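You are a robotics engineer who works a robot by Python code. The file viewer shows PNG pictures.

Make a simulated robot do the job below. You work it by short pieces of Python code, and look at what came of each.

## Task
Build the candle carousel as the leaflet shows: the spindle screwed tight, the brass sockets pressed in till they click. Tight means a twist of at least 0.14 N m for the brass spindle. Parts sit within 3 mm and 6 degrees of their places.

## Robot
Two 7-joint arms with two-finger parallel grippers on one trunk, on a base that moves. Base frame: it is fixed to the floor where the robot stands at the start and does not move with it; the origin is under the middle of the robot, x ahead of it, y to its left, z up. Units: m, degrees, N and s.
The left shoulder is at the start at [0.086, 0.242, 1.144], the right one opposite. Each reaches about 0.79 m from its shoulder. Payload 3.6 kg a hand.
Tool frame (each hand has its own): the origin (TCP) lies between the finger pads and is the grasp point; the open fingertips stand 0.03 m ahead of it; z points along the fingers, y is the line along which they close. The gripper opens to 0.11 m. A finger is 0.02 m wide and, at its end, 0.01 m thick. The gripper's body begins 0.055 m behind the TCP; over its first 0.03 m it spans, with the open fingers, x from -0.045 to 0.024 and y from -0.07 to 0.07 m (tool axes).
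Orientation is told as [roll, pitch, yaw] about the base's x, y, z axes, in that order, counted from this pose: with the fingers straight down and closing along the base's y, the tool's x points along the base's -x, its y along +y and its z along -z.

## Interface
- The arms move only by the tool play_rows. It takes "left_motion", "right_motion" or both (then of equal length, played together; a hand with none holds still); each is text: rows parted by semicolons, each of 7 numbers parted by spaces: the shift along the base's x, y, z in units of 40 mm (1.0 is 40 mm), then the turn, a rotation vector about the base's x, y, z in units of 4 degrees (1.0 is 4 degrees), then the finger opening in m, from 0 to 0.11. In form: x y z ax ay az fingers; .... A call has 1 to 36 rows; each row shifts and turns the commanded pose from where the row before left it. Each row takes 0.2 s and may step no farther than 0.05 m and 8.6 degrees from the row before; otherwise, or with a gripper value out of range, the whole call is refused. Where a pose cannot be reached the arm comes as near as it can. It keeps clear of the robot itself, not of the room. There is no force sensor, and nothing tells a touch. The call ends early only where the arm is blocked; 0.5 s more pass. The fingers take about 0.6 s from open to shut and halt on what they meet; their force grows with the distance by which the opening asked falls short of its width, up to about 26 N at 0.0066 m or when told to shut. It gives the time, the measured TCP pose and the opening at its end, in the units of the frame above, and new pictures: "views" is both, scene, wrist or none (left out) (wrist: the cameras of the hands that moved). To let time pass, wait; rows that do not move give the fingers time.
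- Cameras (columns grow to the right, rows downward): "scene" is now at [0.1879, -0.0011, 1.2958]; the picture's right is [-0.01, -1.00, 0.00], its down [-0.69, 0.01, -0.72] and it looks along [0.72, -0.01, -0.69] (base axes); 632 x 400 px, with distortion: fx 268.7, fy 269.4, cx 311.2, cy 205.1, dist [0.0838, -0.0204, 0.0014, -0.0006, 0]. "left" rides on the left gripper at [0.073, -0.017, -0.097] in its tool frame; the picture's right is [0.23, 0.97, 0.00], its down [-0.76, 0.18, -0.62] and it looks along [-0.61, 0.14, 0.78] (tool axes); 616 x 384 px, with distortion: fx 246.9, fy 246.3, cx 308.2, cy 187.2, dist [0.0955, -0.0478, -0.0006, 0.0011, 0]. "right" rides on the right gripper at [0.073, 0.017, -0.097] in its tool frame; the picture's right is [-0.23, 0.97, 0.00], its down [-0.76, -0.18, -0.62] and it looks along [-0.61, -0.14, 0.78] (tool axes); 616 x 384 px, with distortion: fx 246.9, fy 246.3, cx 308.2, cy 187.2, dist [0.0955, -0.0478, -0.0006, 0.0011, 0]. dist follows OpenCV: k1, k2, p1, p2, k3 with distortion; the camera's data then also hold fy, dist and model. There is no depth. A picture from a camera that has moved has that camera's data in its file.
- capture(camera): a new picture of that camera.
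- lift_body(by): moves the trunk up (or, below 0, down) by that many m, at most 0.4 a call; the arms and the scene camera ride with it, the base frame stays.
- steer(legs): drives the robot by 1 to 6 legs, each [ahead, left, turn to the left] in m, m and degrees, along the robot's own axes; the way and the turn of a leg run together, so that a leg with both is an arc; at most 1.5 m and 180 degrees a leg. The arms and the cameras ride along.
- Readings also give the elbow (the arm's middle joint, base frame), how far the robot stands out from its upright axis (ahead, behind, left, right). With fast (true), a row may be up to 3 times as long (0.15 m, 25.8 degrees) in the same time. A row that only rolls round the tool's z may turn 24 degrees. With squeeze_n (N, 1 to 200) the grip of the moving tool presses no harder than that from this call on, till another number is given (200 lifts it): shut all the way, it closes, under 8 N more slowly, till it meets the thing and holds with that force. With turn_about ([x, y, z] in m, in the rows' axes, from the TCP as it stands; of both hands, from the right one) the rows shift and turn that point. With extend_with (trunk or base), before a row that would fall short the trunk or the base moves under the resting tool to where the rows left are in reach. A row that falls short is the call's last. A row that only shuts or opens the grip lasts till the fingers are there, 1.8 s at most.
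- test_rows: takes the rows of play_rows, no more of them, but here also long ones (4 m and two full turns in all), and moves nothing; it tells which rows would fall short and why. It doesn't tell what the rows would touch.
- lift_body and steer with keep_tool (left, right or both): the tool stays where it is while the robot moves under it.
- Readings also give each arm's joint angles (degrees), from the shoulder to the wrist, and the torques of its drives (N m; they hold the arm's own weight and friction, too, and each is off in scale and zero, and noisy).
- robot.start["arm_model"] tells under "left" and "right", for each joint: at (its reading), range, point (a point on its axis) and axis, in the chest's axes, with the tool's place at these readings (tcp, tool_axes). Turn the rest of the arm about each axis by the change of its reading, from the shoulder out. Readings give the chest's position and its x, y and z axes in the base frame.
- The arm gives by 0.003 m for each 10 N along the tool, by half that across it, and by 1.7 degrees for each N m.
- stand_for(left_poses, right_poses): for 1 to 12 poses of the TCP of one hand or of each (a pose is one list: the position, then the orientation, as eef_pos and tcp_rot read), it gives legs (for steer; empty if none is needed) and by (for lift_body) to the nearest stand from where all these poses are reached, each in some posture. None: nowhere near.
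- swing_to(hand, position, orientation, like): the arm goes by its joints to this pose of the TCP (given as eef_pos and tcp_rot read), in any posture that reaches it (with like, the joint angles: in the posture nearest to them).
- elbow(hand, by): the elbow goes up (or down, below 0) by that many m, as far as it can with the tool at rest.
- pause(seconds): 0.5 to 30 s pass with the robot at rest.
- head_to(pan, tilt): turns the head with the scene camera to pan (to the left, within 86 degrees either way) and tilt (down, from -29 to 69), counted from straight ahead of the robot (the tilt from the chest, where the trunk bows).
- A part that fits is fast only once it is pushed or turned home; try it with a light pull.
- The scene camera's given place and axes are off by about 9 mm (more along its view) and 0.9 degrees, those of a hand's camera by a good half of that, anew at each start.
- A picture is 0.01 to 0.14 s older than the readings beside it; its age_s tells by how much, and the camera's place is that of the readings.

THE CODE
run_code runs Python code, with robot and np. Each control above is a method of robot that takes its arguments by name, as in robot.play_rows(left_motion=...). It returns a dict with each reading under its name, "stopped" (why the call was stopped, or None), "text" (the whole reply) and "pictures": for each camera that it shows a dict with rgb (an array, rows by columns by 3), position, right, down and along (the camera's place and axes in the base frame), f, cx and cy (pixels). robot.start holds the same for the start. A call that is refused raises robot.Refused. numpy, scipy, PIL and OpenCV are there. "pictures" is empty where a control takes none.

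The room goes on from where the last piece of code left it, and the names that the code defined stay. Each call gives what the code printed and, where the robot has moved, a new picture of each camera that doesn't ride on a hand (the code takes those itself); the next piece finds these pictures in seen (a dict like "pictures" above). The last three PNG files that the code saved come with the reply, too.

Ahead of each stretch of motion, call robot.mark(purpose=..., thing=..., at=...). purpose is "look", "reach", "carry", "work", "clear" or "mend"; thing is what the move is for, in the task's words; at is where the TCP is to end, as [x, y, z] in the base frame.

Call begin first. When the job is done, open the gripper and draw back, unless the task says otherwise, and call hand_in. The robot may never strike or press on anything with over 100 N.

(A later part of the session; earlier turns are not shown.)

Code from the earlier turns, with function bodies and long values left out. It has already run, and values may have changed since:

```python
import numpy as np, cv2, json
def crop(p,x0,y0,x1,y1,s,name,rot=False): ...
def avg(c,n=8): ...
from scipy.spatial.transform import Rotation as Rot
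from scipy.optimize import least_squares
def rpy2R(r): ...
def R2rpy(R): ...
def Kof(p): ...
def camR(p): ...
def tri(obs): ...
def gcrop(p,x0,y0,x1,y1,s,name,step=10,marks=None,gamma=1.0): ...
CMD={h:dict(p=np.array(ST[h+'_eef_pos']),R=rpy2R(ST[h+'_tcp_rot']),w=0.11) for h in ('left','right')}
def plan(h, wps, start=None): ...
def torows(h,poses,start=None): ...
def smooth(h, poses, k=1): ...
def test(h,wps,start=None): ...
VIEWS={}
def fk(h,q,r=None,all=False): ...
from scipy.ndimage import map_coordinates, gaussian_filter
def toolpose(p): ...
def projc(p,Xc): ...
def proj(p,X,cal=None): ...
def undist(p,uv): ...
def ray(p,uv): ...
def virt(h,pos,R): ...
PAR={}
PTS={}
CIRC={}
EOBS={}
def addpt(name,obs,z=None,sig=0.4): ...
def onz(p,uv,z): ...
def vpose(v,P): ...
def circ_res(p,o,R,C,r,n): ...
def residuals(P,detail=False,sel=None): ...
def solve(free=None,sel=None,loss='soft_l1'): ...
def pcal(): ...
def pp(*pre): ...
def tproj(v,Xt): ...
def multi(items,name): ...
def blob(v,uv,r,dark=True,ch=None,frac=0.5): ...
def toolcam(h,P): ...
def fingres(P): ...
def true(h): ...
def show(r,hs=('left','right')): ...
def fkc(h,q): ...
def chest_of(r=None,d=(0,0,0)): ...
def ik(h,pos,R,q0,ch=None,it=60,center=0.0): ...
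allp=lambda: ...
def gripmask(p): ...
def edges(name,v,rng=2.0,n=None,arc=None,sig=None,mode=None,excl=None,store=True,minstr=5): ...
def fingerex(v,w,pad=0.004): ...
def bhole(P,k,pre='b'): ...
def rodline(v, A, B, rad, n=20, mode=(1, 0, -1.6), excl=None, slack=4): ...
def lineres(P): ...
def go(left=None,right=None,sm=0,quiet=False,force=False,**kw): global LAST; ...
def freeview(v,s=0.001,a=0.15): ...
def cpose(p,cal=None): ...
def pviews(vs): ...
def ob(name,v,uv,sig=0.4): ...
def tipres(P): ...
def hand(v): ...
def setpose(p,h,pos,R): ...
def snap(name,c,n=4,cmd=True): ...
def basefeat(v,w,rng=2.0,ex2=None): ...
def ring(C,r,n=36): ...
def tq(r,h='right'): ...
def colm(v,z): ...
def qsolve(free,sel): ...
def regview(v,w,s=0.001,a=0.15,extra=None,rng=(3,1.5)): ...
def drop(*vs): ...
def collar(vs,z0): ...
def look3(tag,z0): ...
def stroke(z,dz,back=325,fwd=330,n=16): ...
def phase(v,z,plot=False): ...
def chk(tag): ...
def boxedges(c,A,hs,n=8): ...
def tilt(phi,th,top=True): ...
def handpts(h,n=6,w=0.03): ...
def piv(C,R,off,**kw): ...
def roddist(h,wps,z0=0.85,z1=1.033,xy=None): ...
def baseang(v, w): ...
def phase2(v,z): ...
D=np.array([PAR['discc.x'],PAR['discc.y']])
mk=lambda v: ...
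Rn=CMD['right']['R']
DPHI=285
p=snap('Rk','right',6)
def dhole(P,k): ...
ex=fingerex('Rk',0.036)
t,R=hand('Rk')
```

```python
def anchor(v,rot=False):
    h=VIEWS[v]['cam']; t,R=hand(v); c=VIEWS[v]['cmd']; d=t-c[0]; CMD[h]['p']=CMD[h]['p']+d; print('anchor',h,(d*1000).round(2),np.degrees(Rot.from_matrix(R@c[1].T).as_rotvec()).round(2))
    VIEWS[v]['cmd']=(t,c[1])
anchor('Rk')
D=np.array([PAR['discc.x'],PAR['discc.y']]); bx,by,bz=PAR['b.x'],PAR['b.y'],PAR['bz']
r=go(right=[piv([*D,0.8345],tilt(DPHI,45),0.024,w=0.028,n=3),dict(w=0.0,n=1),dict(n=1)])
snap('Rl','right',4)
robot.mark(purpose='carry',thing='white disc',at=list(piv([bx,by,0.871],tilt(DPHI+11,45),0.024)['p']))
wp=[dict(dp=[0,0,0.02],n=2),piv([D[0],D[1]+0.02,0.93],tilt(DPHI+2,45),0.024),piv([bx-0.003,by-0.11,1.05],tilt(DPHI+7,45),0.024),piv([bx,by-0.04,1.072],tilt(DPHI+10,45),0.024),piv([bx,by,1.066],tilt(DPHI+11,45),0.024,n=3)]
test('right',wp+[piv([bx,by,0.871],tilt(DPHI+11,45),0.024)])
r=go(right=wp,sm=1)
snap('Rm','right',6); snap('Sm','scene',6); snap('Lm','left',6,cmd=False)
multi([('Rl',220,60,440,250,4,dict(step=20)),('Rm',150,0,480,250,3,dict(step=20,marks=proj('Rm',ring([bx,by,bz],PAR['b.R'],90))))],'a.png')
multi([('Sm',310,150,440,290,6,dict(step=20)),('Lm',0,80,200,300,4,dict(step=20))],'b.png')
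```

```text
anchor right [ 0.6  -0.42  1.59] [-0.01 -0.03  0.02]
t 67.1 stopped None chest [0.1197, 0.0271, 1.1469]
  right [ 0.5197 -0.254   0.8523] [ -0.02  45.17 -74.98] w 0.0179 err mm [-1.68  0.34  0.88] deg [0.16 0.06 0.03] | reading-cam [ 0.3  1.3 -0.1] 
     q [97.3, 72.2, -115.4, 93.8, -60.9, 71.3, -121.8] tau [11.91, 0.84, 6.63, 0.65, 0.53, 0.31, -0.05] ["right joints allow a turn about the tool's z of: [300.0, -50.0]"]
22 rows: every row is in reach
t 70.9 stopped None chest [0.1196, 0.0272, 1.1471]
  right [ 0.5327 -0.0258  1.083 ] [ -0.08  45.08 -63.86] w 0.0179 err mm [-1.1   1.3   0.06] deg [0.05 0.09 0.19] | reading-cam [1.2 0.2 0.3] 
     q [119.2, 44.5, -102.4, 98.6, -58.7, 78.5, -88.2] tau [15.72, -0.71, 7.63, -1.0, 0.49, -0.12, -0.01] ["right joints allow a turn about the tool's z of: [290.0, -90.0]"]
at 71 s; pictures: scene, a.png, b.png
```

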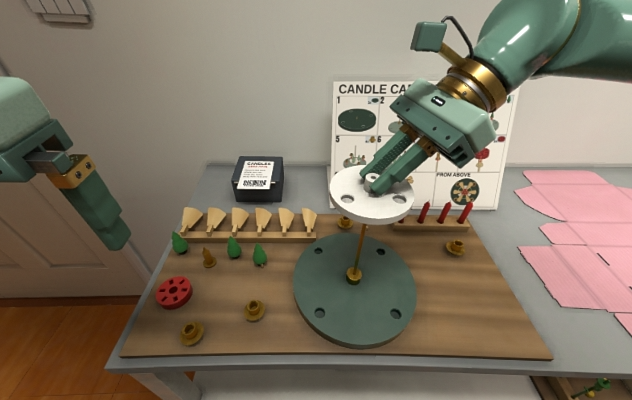

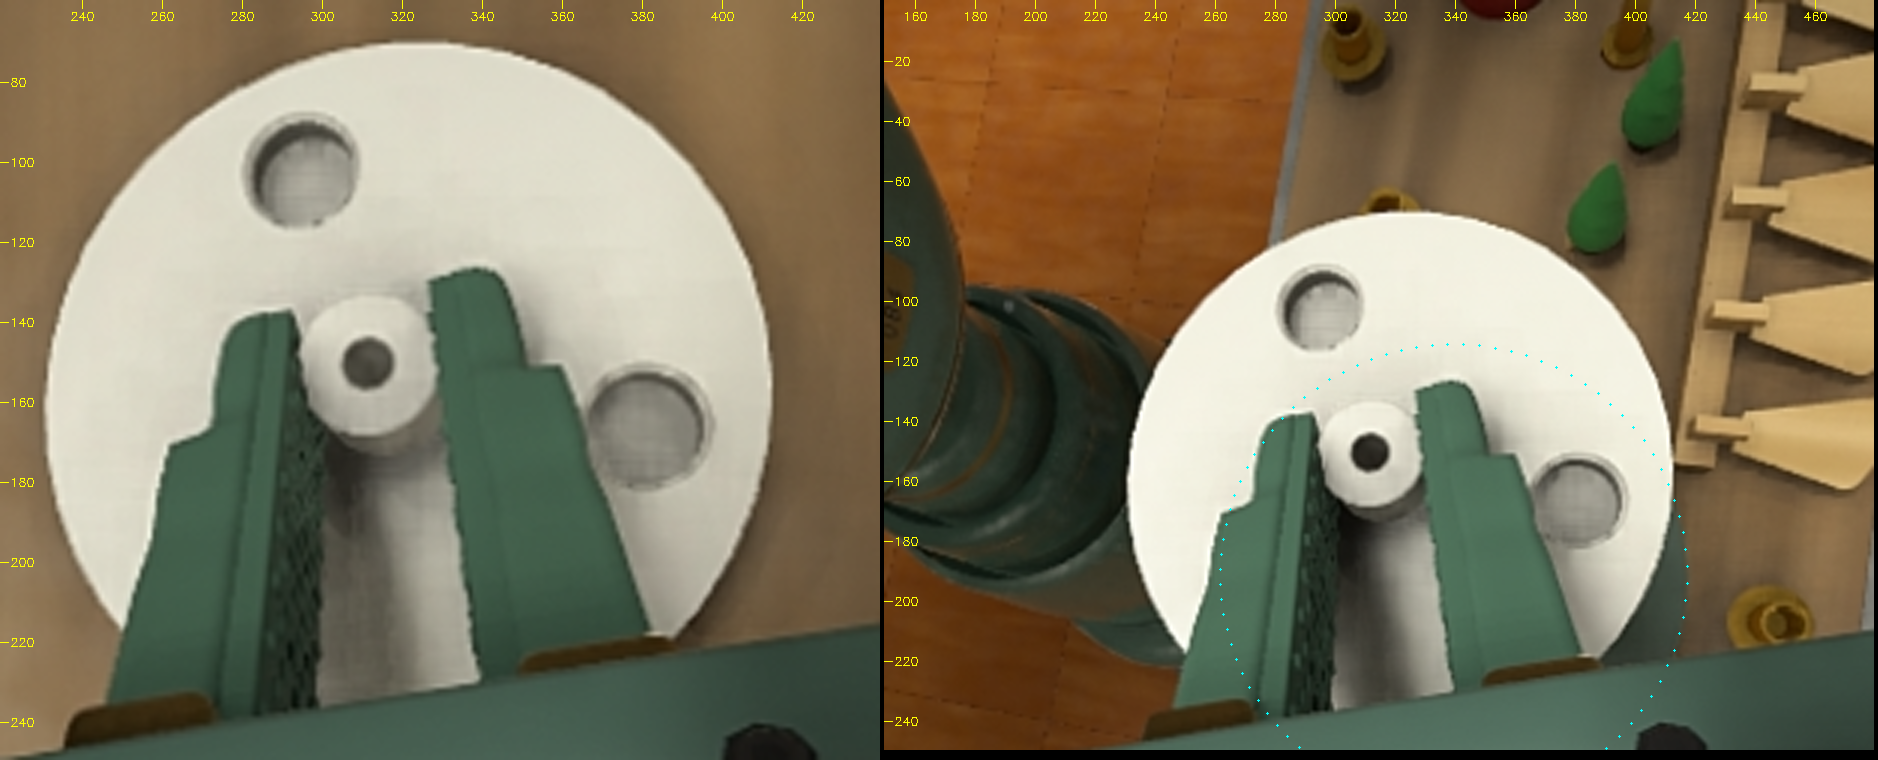

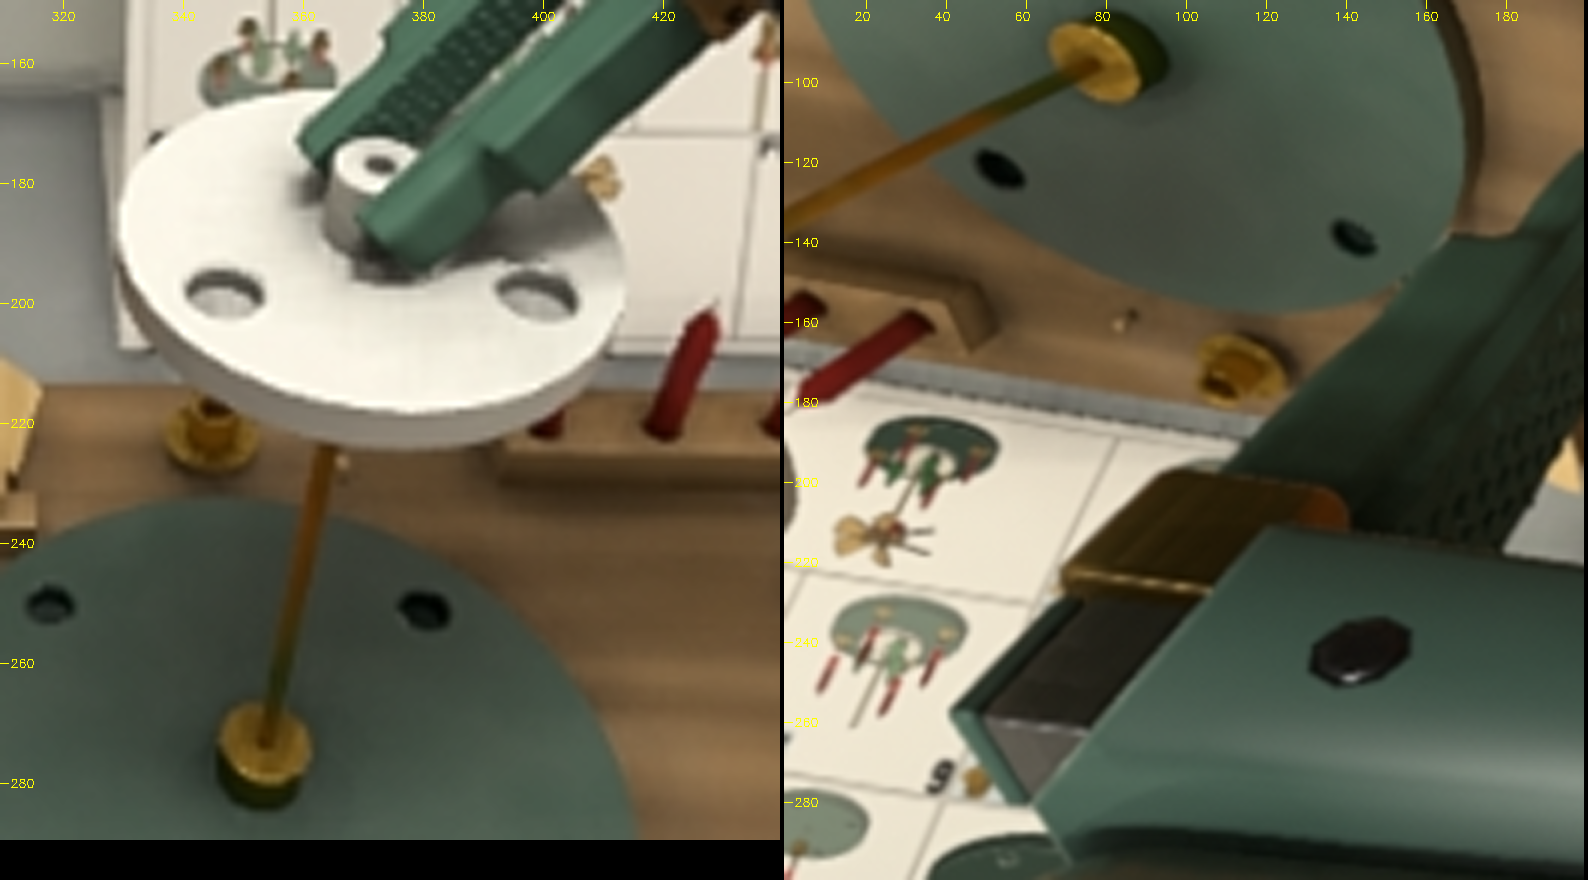

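```python
def hubfeat(v): edges('hub',v,arc=(95,180),mode=(-.5,1,0))
def fitcirc(vs,C0,r,freer=False,z=None,rngs=(4,2,1.5),excl=None,**kw):
    PAR.update({'c.x':C0[0],'c.y':C0[1],'c.z':C0[2],'c.r':r}); CIRC['c']=lambda P:([P['c.x'],P['c.y'],P['c.z']],P['c.r']); M={}
    fr=['c.x','c.y']+([] if z=='fix' else ['c.z'])+(['c.r'] if freer else [])
    for g in rngs:
        for v in vs:
            e1=fingerex(v,VIEWS[v].get('w',0.11)); M[v]=edges('c',v,rng=g,excl=lambda q:(e1 is not None and e1(q)) or (excl is not None and excl(v,q)),**kw)
        qsolve(lambda k:k in fr,lambda n,v:n=='c')
    out=np.array([PAR['c.x'],PAR['c.y'],PAR['c.z']]); rr=PAR['c.r']; det={k[1]:x for k,x in residuals(PAR,True,lambda n,v:n=='c').items()}
    for v in vs: EOBS.pop(('c',v),None)
    for k in ('c.x','c.y','c.z','c.r'): PAR.pop(k)
    print('circle',out,'r',round(rr,4),det); return out,M
regview('Sk',0,extra=hubfeat); pviews(['Sk']); drop('Sk')
freeview('Sm')
for g in (3,1.5):
    basefeat('Sm',0,rng=g,ex2=lambda q:q[1]<226); hubfeat('Sm'); qsolve(lambda k:k.startswith('Sm.v'),lambda n,v:v=='Sm')
pviews(['Sm']); drop('Sm')
C1,M=fitcirc(['Sm'],[bx,by,1.052],PAR['d.R'],mode=(-.3,-.3,-.5),excl=lambda v,q:q[1]<190 and q[0]>352)
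C1b,_=fitcirc(['Sm'],[bx,by,1.052],PAR['d.R'],z='fix',mode=(-.3,-.3,-.5),excl=lambda v,q:q[1]<190 and q[0]>352)
C2,_=fitcirc(['Rm'],[bx,by,1.052],PAR['d.R'],mode=(-.3,-.3,-.5))
C3,_=fitcirc(['Rm'],[bx,by,1.071],PAR['d.r'],z='fix',mode=(.3,.3,.3),rngs=(2,1.5))
pts,ws=rodline('Sk',[bx,by,0.86],[bx,by,1.02],0.003,n=16,mode=(1,-0.3,-1),slack=3)
for q in pts[::3]:
    o,d=ray('Sk',q); X=o+d*(bx-o[0])/d[0]; print((X-[bx,by,0]).round(4))
multi([('Sk',355,190,385,220,10,dict(marks=proj('Sk',[[bx,by,z] for z in (1.02,1.025,1.03)]))),('Sm',320,155,420,235,6,dict(marks=M['Sm']))],'a.png')
```

```text
Sk [-0.1 -0.2  0.2] [0.   0.02 0.03]
Sm [ 0.2 -0.4 -0.1] [0.05 0.02 0.04]
circle [ 0.5295 -0.0107  1.0504] r 0.0563 {'Sm': (57, -0.0, 0.17)}
circle [ 0.528  -0.0106  1.052 ] r 0.0563 {'Sm': (57, -0.12, 0.21)}
circle [ 0.5263 -0.0122  1.0526] r 0.0563 {'Rm': (55, -0.0, 0.16)}
circle [ 0.5261 -0.0119  1.071 ] r 0.0036 {'Rm': (21, 0.03, 0.09)}
[0.     0.0002 0.8707]
[0.     0.0002 0.9027]
[ 0.     -0.      0.9347]
[0.     0.0002 0.9667]
[0.     0.0002 0.9987]
at 71 s; pictures: a.png
```

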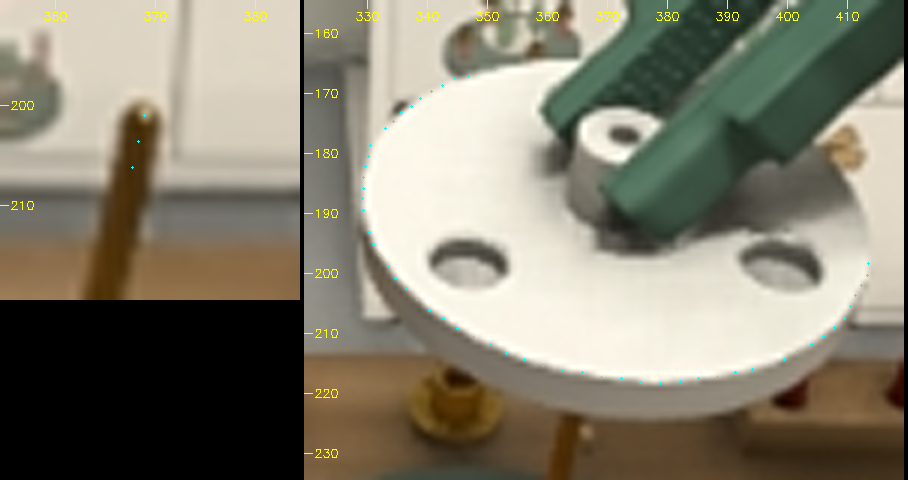

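```python
m=proj('Rm',np.r_[allp(),ring([bx,by,bz],PAR['b.R'],200)])
multi([('Rm',400,170,470,230,9,dict(marks=m,gamma=0.7)),('Rm',285,0,425,90,6,dict(marks=m,gamma=0.7))],'a.png')
```

```text
at 71 s; pictures: a.png
```

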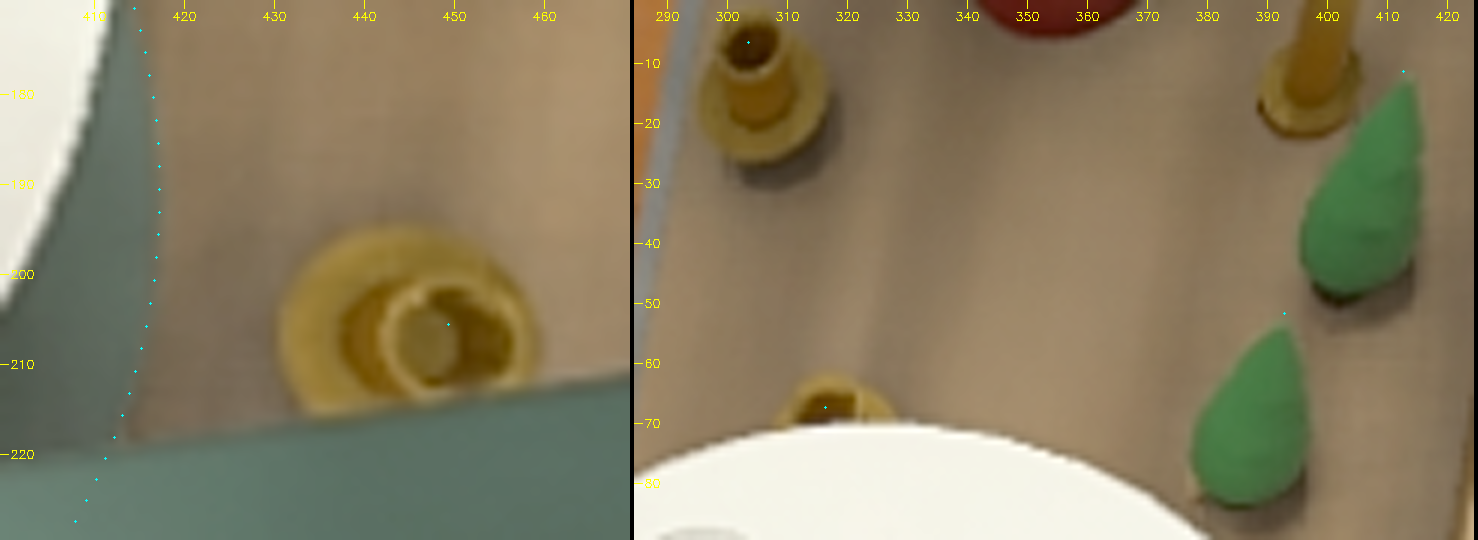

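```python
CMD['right']['p']=CMD['right']['p']+np.array([0.0005,0.0012,0])
RD=tilt(DPHI+11,45)
r=go(right=[piv([bx,by,1.058],RD,0.024,n=1),piv([bx,by,1.043],RD,0.024,n=4)])
snap('Rn','right',4); snap('Sn','scene',4)
multi([('Rm',220,60,440,250,3,dict(step=20)),('Rn',220,60,440,250,3,dict(step=20)),('Sn',315,160,420,260,5,dict(step=20))],'a.png')
```

```text
t 72.2 stopped None chest [0.1198, 0.0273, 1.1471]
  right [ 0.5319 -0.0277  1.0599] [ -0.12  45.09 -63.97] w 0.0179 err mm [-1.86 -0.58 -0.03] deg [0.04 0.12 0.12] | reading-cam [0.1 1.4 0.5] 
     q [116.8, 45.3, -102.9, 99.8, -59.6, 76.1, -88.5] tau [15.68, -0.8, 6.74, -0.07, 0.53, 0.15, 0.04] ["right joints allow a turn about the tool's z of: [290.0, -90.0]"]
at 72 s; pictures: scene, a.png
```

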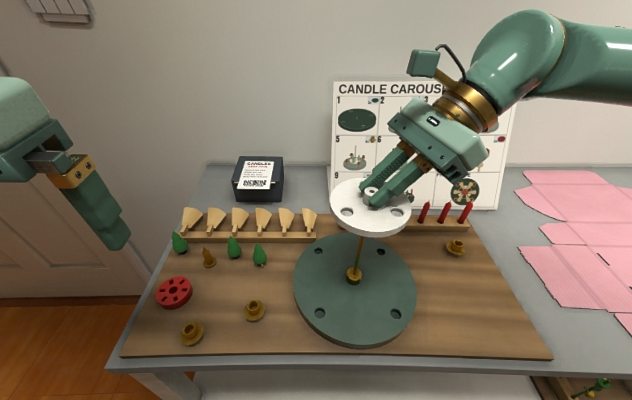

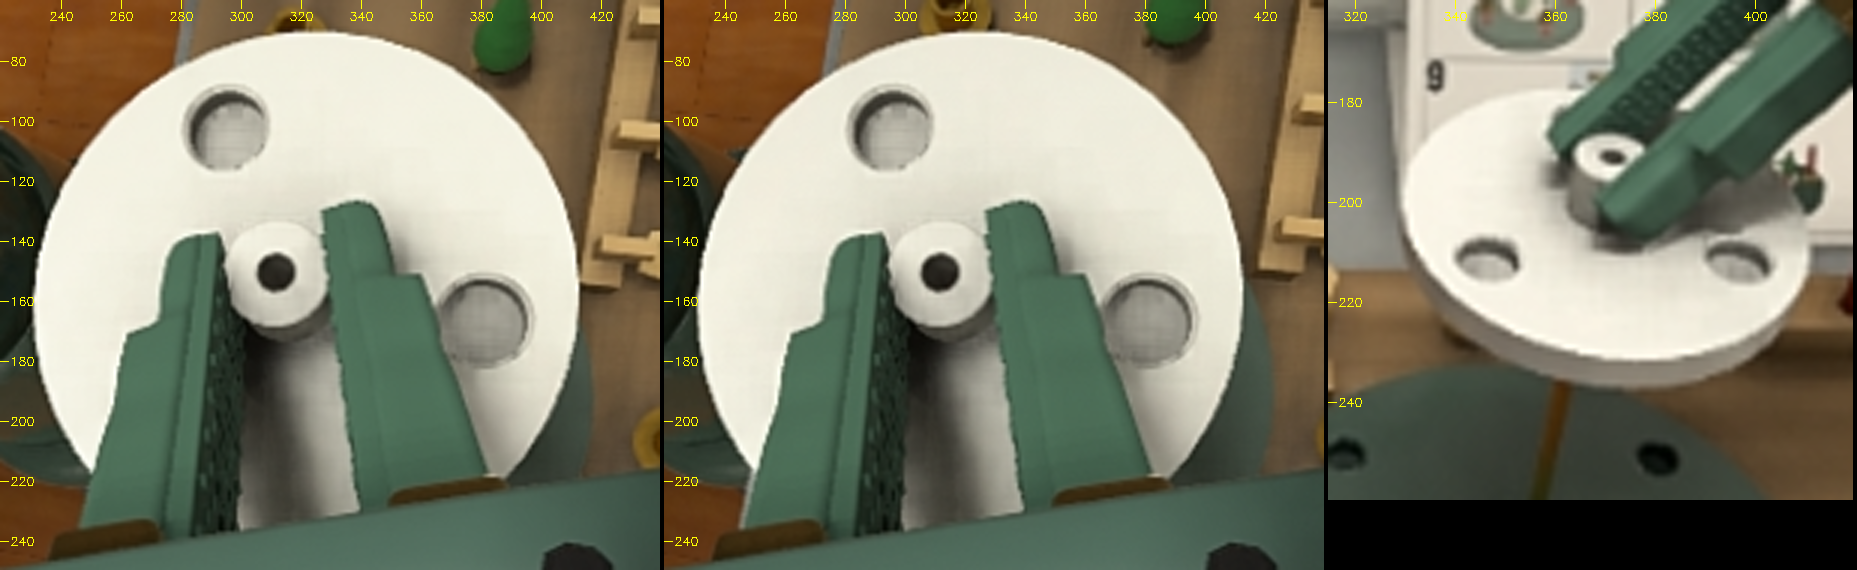

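```python
r=go(right=[piv([bx,by,1.02],RD,0.024,n=2),piv([bx+0.0002,by+0.0004,0.89],RD,0.024,n=7),piv([bx+0.0002,by+0.0005,0.8705],RD,0.024,n=3)])
snap('Ro','right',4); snap('So','scene',4); snap('Lo','left',4,cmd=False)
regview('So',0,extra=hubfeat); pviews(['So']); drop('So'); regview('Lo',0.11,extra=hubfeat); pviews(['Lo']); drop('Lo')
C1,M=fitcirc(['So','Lo'],[bx,by,0.8566],PAR['d.R'],mode=(-.3,-.3,-.5),arc=(70,180),excl=lambda v,q:v=='So' and q[0]>356 and q[1]<275)
multi([('Ro',150,0,500,260,3,dict(step=20,marks=proj('Ro',ring([bx,by,bz],PAR['b.R'],90)))),('Lo',20,40,140,150,6,dict(step=20,marks=M['Lo']))],'a.png')
```

```text
t 75.0 stopped None chest [0.1184, 0.0292, 1.1483]
  right [ 0.5312 -0.028   0.8911] [  0.14  45.22 -63.67] w 0.0179 err mm [-2.74 -1.42  3.66] deg [0.24 0.01 0.23] | reading-cam [ 2.1  2.2 -1.6] 
     q [98.6, 42.6, -109.3, 95.8, -61.4, 59.8, -96.6] tau [13.17, -0.12, 3.81, 1.34, -0.36, 0.25, 0.08] ["right joints allow a turn about the tool's z of: [290.0, -80.0]"]
So [ 0.2 -0.1  0.2] [-0.    0.04  0.02]
Lo [-0.3 -0.3  0.9] [0.07 0.11 0.08]
circle [ 0.526  -0.0119  0.8591] r 0.0563 {'So': (32, -0.0, 0.12), 'Lo': (47, -0.02, 0.13)}
at 75 s; pictures: scene, a.png
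```

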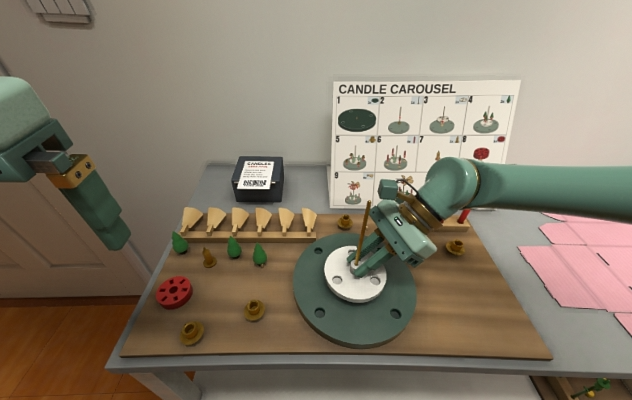

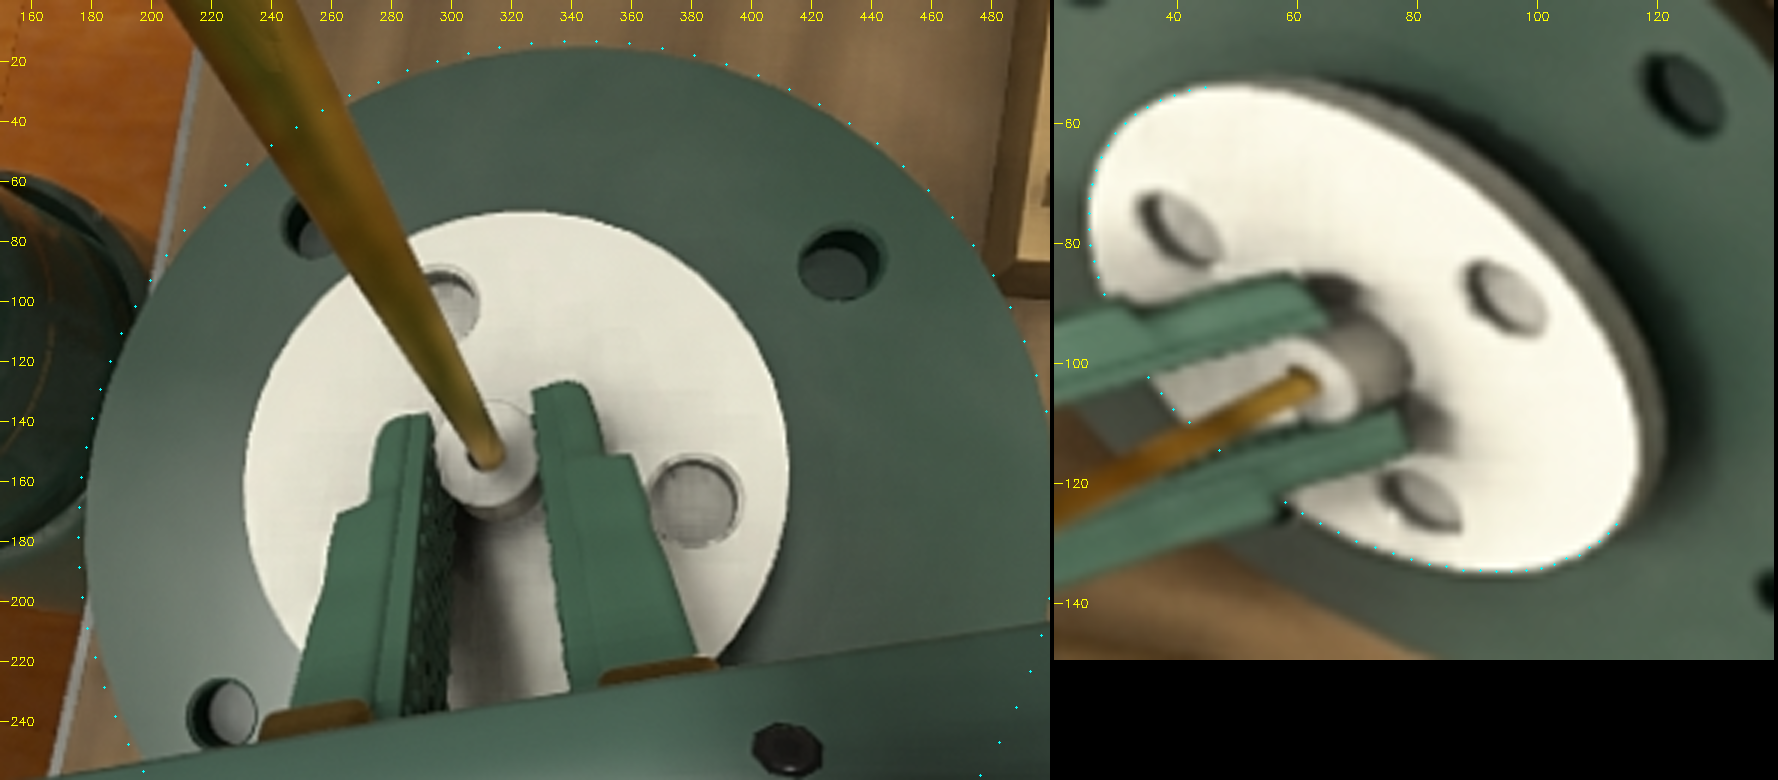

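```python
BOARD=0.8092
Rn=CMD['right']['R']
robot.mark(purpose='clear',thing='white disc',at=list(CMD['right']['p']-0.045*Rn[:,2]))
r=go(right=[dict(w=0.034,n=1,dp=[0,0,0.001]),dict(dp=-0.045*Rn[:,2],n=2)],quiet=True)
t,R=hand('Lo'); print('left at',t,R2rpy(R),CMD['left']['p']); CMD['left']['p']=t
T3=np.array([PAR['t3tip.x'],PAR['t3tip.y']]); TH=25
wl=[piv([T3[0]-0.03,T3[1]+0.01,0.93],tilt(195,TH,False),0.022,w=0.05),piv([T3[0]-0.012,T3[1]-0.003,0.885],tilt(195,TH,False),0.022,w=0.044,n=3)]
wr=[dict(p=[0.59,-0.17,0.97],R=[0,20,-45]),dict(p=[PAR['sD.x'],PAR['sD.y'],0.92],R=[0,0,-20],w=0.04)]
test('left',wl+[piv([*T3,0.83],tilt(195,TH,False),0.022),piv([*T3,0.93],tilt(195,TH,False),0.022),piv([0.46,0.0,0.93],tilt(205,TH,False),0.022),piv([0.511,-0.048,0.9],tilt(205,TH,False),0.022),piv([0.511,-0.048,0.87],tilt(205,TH,False),0.022)])
test('right',wr+[dict(dp=[0,0,-0.07])])
```

```text
left at [0.3684 0.2856 1.1198] [-0.016   0.0977  6.8758] [0.3684 0.2857 1.1189]
25 rows: every row is in reach
12 rows: every row is in reach
at 76 s; pictures: scene
```

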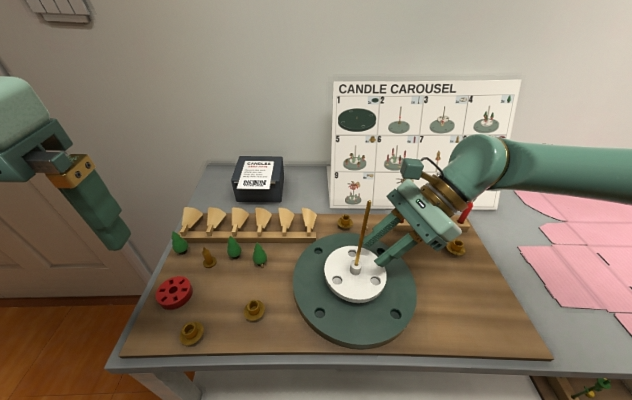

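```python
cw={1:[('R4',(252,126.5)),('R5',(238,160)),('R1',(390.6,20)),('S2',(406.7,199.5))],2:[('R4',(219.5,143.3)),('R5',(198.7,178.5)),('S2',(428,199.5))],3:[('R4',(189.7,159)),('R5',(163,196)),('S2',(449.5,200))],4:[('R4',(162,173.5)),('R5',(129,212.5)),('S2',(471.5,200))]}
for k,o in cw.items(): print(k,tri(o))
robot.mark(purpose='reach',thing='tree',at=list(piv([*T3,0.83],tilt(195,TH,False),0.022)['p']))
r=go(left=wl,right=wr,sm=1)
p=snap('Lp','left',6); snap('Sp','scene',6); snap('Rp','right',6)
gcrop(p,150,0,480,250,4,'a.png',20,marks=proj(p,np.r_[allp(),[[*T3,z] for z in np.arange(BOARD,0.88,0.01)]]),gamma=0.8)
gcrop(VIEWS['Rp'],100,0,520,250,3,'b.png',20,marks=proj('Rp',allp()),gamma=0.8)
```

```text
1 (array([ 0.6946, -0.1202,  0.8955]), [0.5, 0.8, 0.2, 1.2])
2 (array([ 0.6994, -0.1646,  0.896 ]), [0.7, 0.3, 1.0])
3 (array([ 0.7054, -0.2098,  0.8949]), [0.9, 0.3, 1.2])
4 (array([ 0.7104, -0.2543,  0.8958]), [0.6, 0.7, 1.2])
t 79.0 stopped None chest [0.1201, 0.029, 1.1469]
  left [0.531  0.1725 0.9042] [ -0.16 -25.06  14.9 ] w 0.0444 err mm [-0.3   0.06 -0.73] deg [-0.12 -0.09 -0.17] | reading-cam [-1.3 -0.5 -1.9] 
     q [97.5, 28.6, -99.7, 115.8, 89.2, -101.7, 130.8] tau [14.63, -0.04, 7.43, 1.55, -0.37, -0.24, -0.03] ["left joints allow a turn about the tool's z of: [300.0, -40.0]"]
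  right [ 0.6339 -0.2281  0.9193] [ -0.05   0.18 -19.94] w 0.0399 err mm [-2.16 -0.51 -0.72] deg [0.01 0.19 0.06] | reading-cam [0.9 1.4 0.5] 
     q [120.6, 46.2, -126.7, 89.2, -98.3, 81.5, -140.7] tau [16.97, -2.74, 6.41, -1.46, -0.09, -0.03, 0.13] ["right joints allow a turn about the tool's z of: [320.0, -30.0]"]
at 79 s; pictures: scene, a.png, b.png
```

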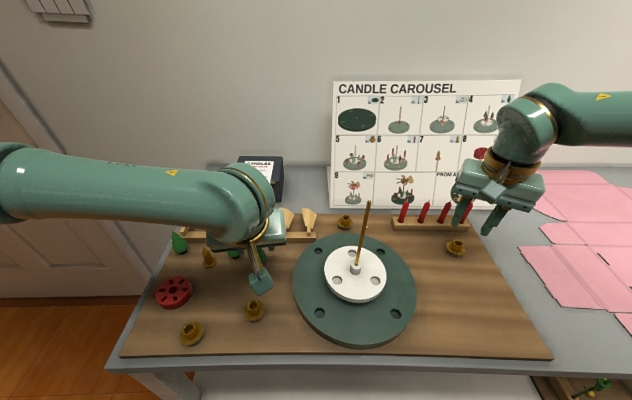

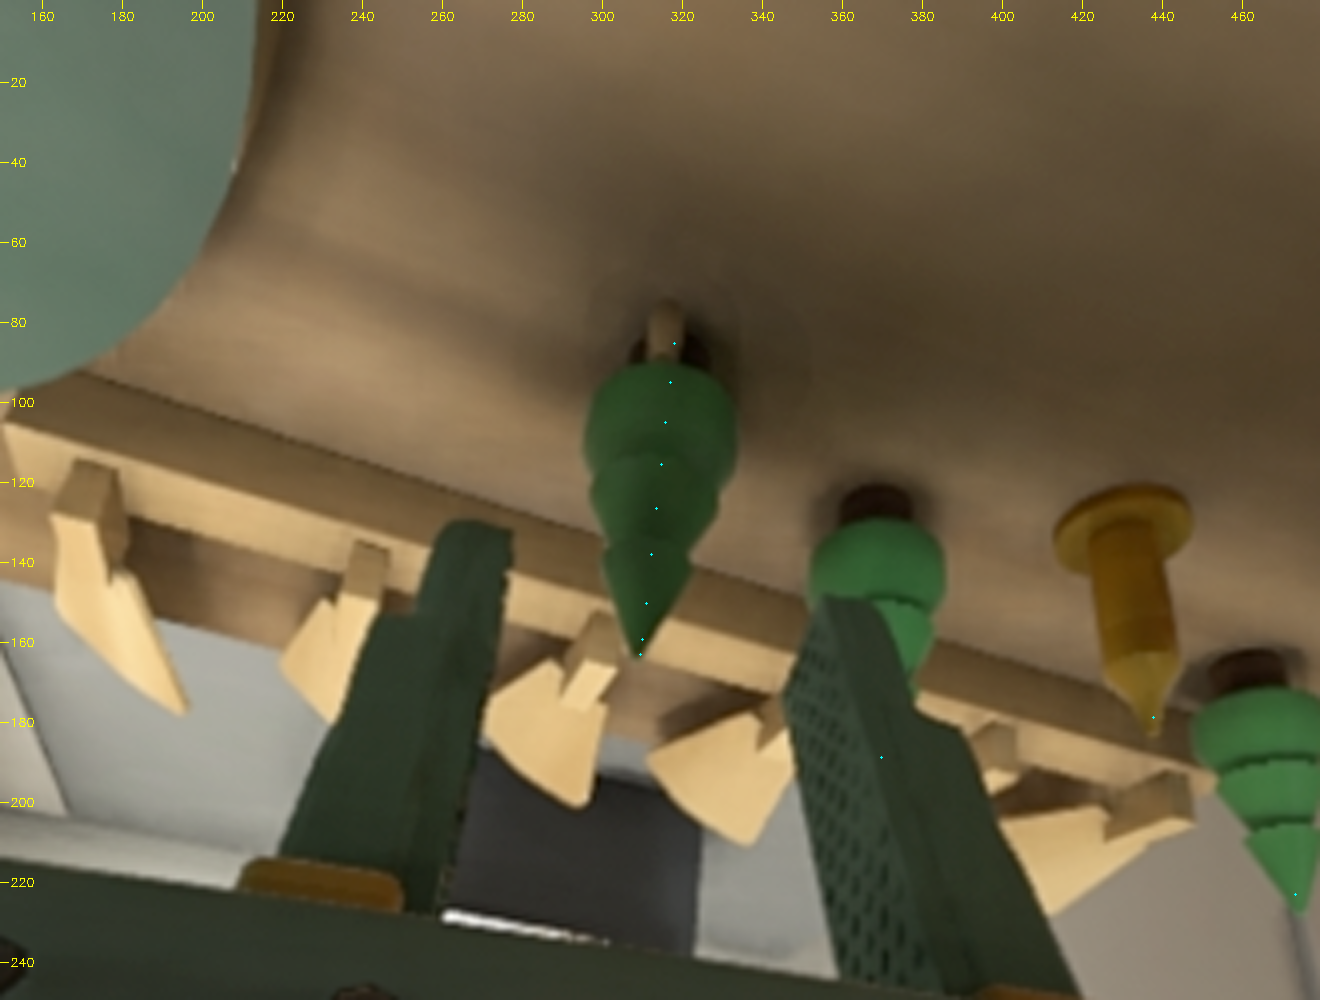

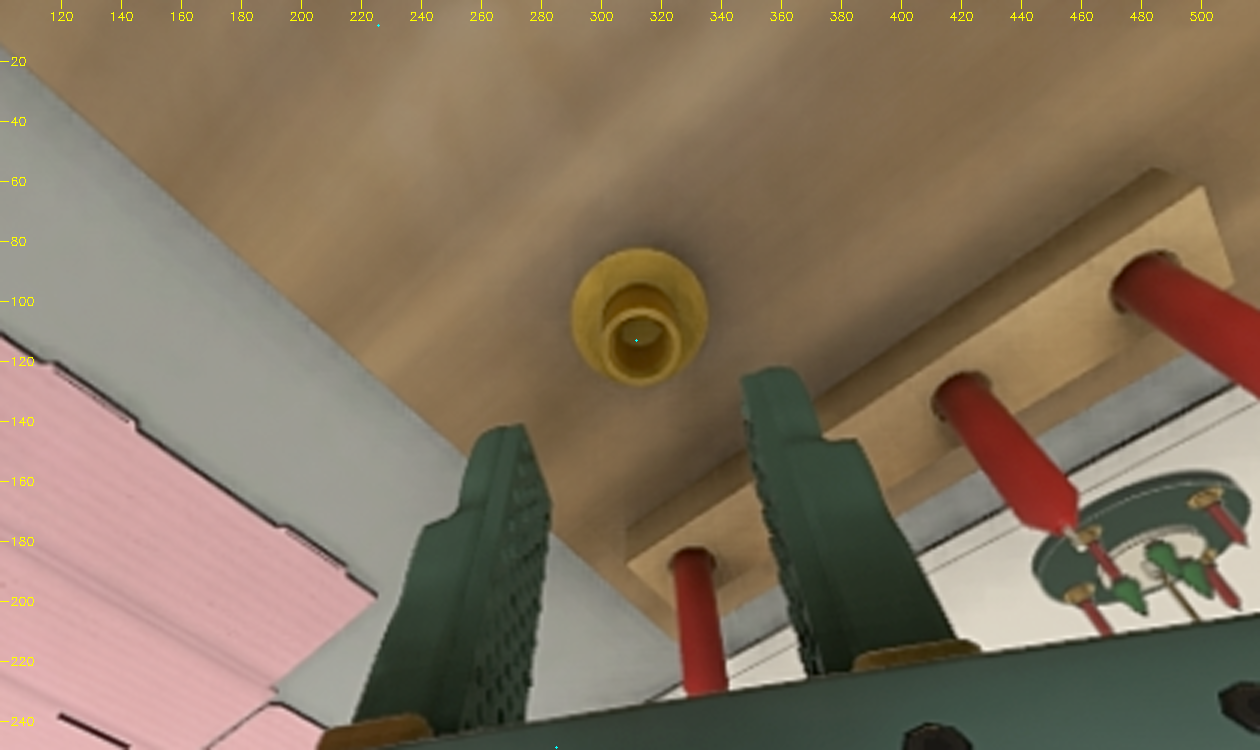

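```python
def lathe(prof,n=32):
    th=np.linspace(0,2*np.pi,n,endpoint=False)
    return [np.concatenate([np.c_[r*np.cos(th),r*np.sin(th),np.full(n,z)] for r,z in seg]) for seg in prof]
def placed(model,P):
    R=Rot.from_rotvec([P.get('rx',0),P.get('ry',0),0]).as_matrix()@Rot.from_euler('z',P.get('a',0)).as_matrix(); t=np.array([P['x'],P['y'],P['z']])
    return [V@R.T+t for V in model(P)]
def silfit(model,P,free,vs,rngs=(4,2.5,1.5),modes=None,mode=None,excl=None,minstr=6,step=1.5,prior=None,verbose=True,inner=()):
    P=dict(P); M={}; cams={v:vpose(v,PAR) for v in vs}
    for g in rngs:
        obs=[]
        for v in vs:
            p=VIEWS[v]; o,R=cams[v]
            if '_f' not in p: p['_f']=p['rgb'].astype(np.float32)
            pcs=placed(model,P); U=[projc(p,(V-o)@R) for V in pcs]; H=[cv2.convexHull(u.astype(np.float32),returnPoints=False)[:,0] for u in U]
            HP=[u[h].astype(np.float32) for u,h in zip(U,H)]; e1=fingerex(v,p.get('w',0.11),pad=0.0015); rows=[]; off=np.cumsum([0]+[len(V) for V in pcs])
            s=np.arange(-g-0.6,g+0.61,0.1)
            for k,(u,h) in enumerate(zip(U,H)):
                cen=u[h].mean(0); acc=0
                for i,j in zip(h,np.roll(h,-1)):
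                    L=np.linalg.norm(u[j]-u[i]); T=(u[j]-u[i])/max(L,1e-9); N=np.array([T[1],-T[0]]); N*=np.sign(N@(u[i]-cen))
                    while acc<L:
                        f=acc/L; acc+=step; q=u[i]+(u[j]-u[i])*f
                        if not(3<q[0]<p['rgb'].shape[1]-4 and 3<q[1]<p['rgb'].shape[0]-4): continue
                        if any(kk!=k and (k,kk) not in inner and cv2.pointPolygonTest(hp,(float(q[0]),float(q[1])),True)>-0.7 for kk,hp in enumerate(HP)): continue
                        if (e1 and e1(q)) or (excl and excl(v,q)): continue
                        xy=q+s[:,None]*N; pr=np.stack([map_coordinates(p['_f'][...,c],[xy[:,1],xy[:,0]],order=1) for c in range(3)],1)
                        gr=pr[10:]-pr[:-10]; ss=s[5:-5]; md=modes[k] if modes else mode
                        if isinstance(md,str): continue
                        gm=np.linalg.norm(gr,axis=1) if md is None else gr@np.array(md,float)
                        gm=gaussian_filter(gm,2,mode='nearest'); a=gm.argmax()
                        if a in(0,len(gm)-1) or gm[a]<minstr: continue
                        lo,hi=max(0,a-8),min(len(gm),a+9); w=np.clip(gm[lo:hi]-0.6*gm[a],0,None)
                        rows.append((off[k]+i,off[k]+j,f,*N,*(q+N*(w@ss[lo:hi]/w.sum()))))
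                    acc-=L
            if rows: rows=np.array(rows); obs.append((v,rows)); M[v]=rows[:,5:7]
        x0=np.array([P[k] for k in free])
        def res(x,sep=False):
            Q=dict(P); Q.update(zip(free,x0+x*1e-3)); V=np.concatenate(placed(model,Q)); out=[]
            for v,rw in obs:
                o,R=cams[v]; X=V[rw[:,0].astype(int)]*(1-rw[:,2:3])+V[rw[:,1].astype(int)]*rw[:,2:3]
                out.append(((projc(VIEWS[v],(X-o)@R)-rw[:,5:7])*rw[:,3:5]).sum(1))
            if sep: return out
            return np.concatenate(out+[x*0.01]+([np.array([(Q[k]-m)/sg for k,(m,sg) in prior.items()])] if prior else []))
        sol=least_squares(res,np.zeros(len(free)),loss='cauchy',f_scale=0.5); rs=res(sol.x,True); P.update(zip(free,map(float,x0+sol.x*1e-3)))
    if verbose: print({k:round(P[k],4) if k not in('a','rx','ry') else round(np.degrees(P[k]),1) for k in free},{v:(len(e),round(float(np.median(e)),2),round(float(1.48*np.median(np.abs(e))),2)) for (v,_),e in zip(obs,rs)})
    return P,M
def outline(model,P,v,step=1.5):
    p=VIEWS[v]; o,R=vpose(v,PAR); out=[]
    for V in placed(model,P):
        u=projc(p,(V-o)@R); h=u[cv2.convexHull(u.astype(np.float32),returnPoints=False)[:,0]]; h=np.r_[h,h[:1]]
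        d=np.r_[0,np.cumsum(np.linalg.norm(np.diff(h,axis=0),axis=1))]; s=np.arange(0,d[-1],step); out.append(np.c_[np.interp(s,d,h[:,0]),np.interp(s,d,h[:,1])])
    return np.concatenate(out)
tree=lambda P:lathe([[(P['rt'],0),(P['rt'],P['z1'])],[(P['r1'],P['z1']),(P['r1t'],P['z2'])],[(P['r2'],P['z2']),(P['r2t'],P['z3'])],[(P['r3'],P['z3']),(0.0004,P['z4'])]])
TP=dict(rt=0.0072,z1=0.018,r1=0.0135,r1t=0.009,z2=0.034,r2=0.0108,r2t=0.006,z3=0.049,r3=0.0075,z4=0.066,z=BOARD)
TR={k:dict(TP,x=PAR[f't{k}tip.x'],y=PAR[f't{k}tip.y']) for k in (1,2,3)}
GR=(1,-1.5,0.5); TM=[(.5,.5,.3),GR,GR,GR]
for v in('L0','L2'): VIEWS[v]['w']=0.11
VIEWS['R0']['w']=0.11; VIEWS['R7']['w']=0.006
P,M=silfit(tree,TR[3],['x','y'],['S1','S2','L0','R0','Rm','Lp'],modes=TM)
P,M=silfit(tree,P,['x','y','rt','z1','r1','r1t','z2','r2','r2t','z3','r3','z4'],['S1','S2','L0','R0','Rm','Lp'],modes=TM,rngs=(2.5,2,1.5,1.5)); TR[3]=P
for k in(1,2):
    TR[k],_=silfit(tree,dict(P,x=TR[k]['x'],y=TR[k]['y']),['x','y'],['S1','S2','L0','L2'],modes=TM)
gcrop(VIEWS['Lp'],280,65,500,240,7,'a.png',20,marks=np.concatenate([outline(tree,TR[k],'Lp') for k in TR]),gamma=0.6)
```

```text
{'x': 0.5526, 'y': 0.1772} {'S1': (31, -0.12, 0.3), 'S2': (29, -0.08, 0.37), 'L0': (31, 0.01, 0.41), 'R0': (43, -0.01, 0.47), 'Rm': (43, -0.03, 0.61), 'Lp': (30, -0.0, 0.98)}
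{'x': 0.5506, 'y': 0.1765, 'rt': 0.0076, 'z1': 0.0225, 'r1': 0.0132, 'r1t': 0.0135, 'z2': 0.0333, 'r2': 0.0142, 'r2t': 0.005, 'z3': 0.0541, 'r3': 0.0075, 'z4': 0.0719} {'S1': (28, 0.21, 0.5), 'S2': (28, 0.18, 0.44), 'L0': (25, 0.49, 0.85), 'R0': (41, 0.33, 0.8), 'Rm': (24, -0.0, 0.87), 'Lp': (96, -0.08, 0.31)}
{'x': 0.5583, 'y': 0.3445} {'S1': (30, 0.28, 0.58), 'S2': (31, 0.16, 0.54), 'L0': (24, 0.32, 0.57), 'L2': (19, 0.34, 0.65)}
{'x': 0.5607, 'y': 0.2327} {'S1': (32, 0.45, 0.73), 'S2': (29, 0.36, 0.63), 'L0': (26, 0.42, 0.68), 'L2': (23, 0.37, 0.87)}
at 79 s; pictures: a.png
```

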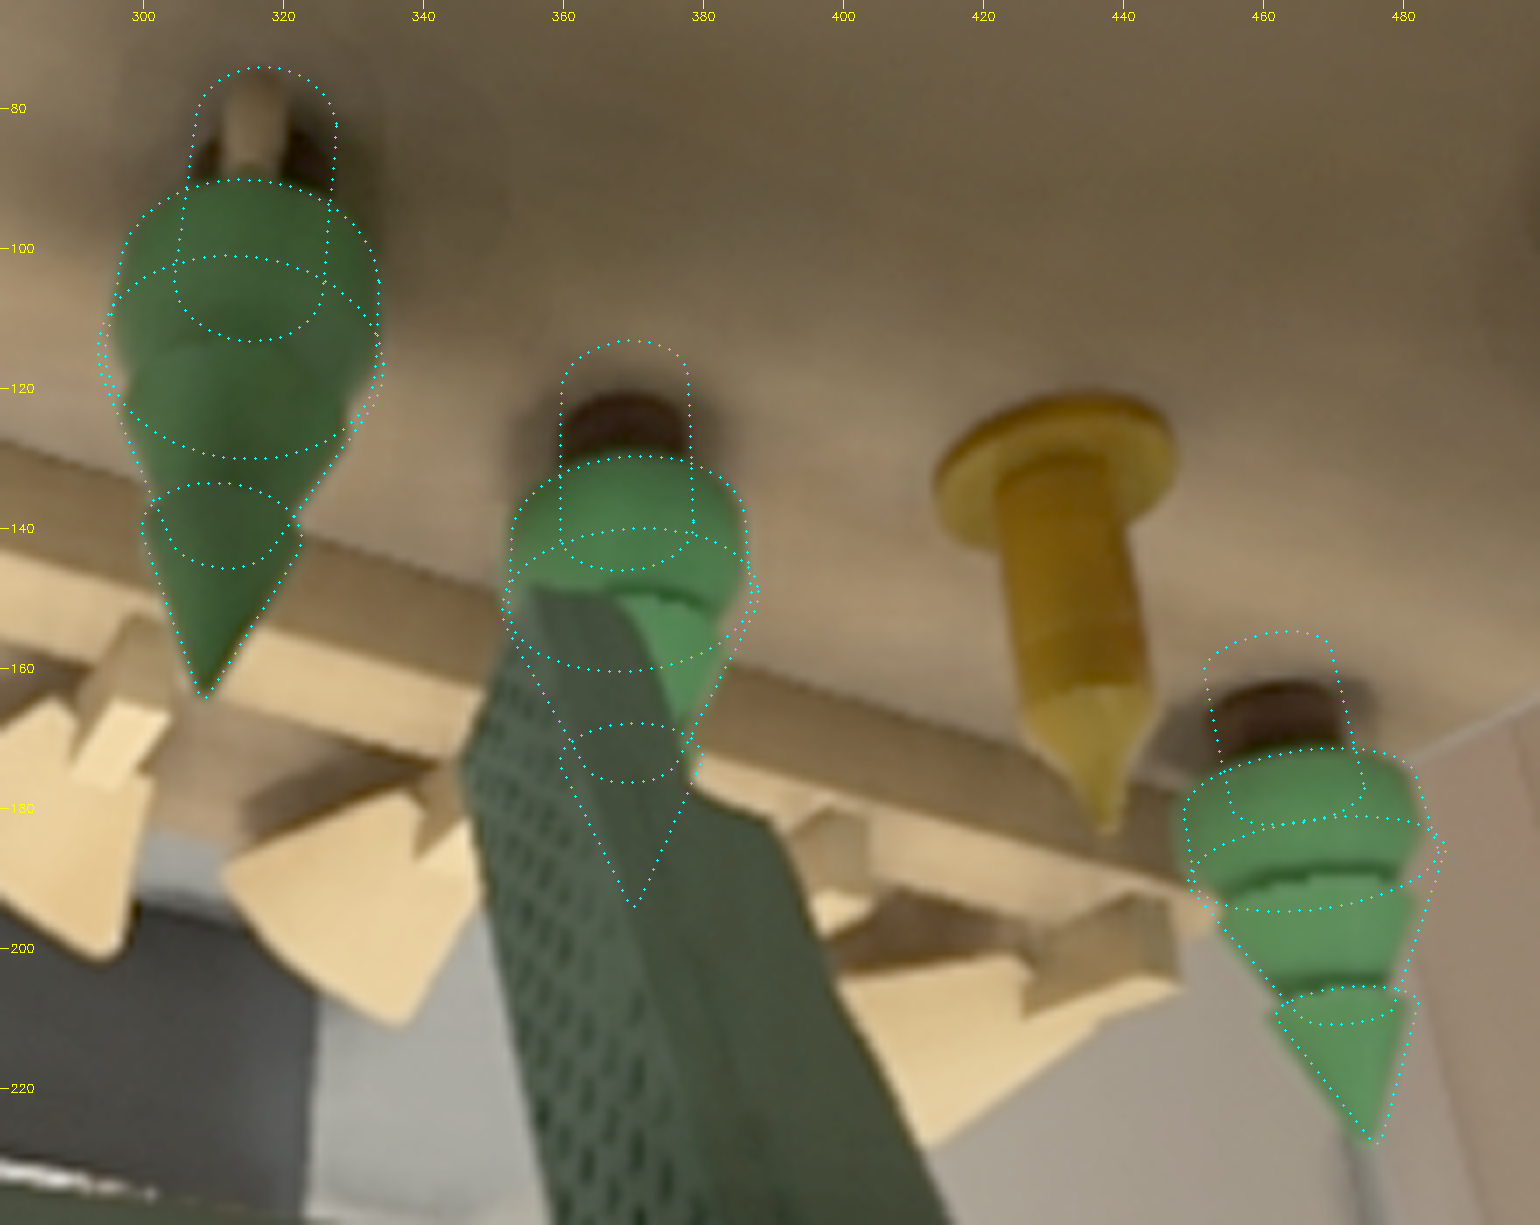

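```python
m=proj('Lp',np.r_[ring([bx,by,bz],PAR['b.R'],300),ring([bx,by,BOARD],PAR['b.R'],300),ring(bhole(PAR,0),0.009,30)])
gcrop(VIEWS['Lp'],40,0,240,130,7,'a.png',20,marks=m,gamma=0.7)
gcrop(VIEWS['Lp'],0,0,616,260,2,'b.png',50,marks=proj('Lp',allp()),gamma=0.7)
multi([('Lp',285,68,345,170,9,dict(gamma=0.55)),('Lp',440,150,495,235,10,dict(gamma=0.55))],'c.png')
```

```text
at 79 s; pictures: a.png, b.png, c.png
```

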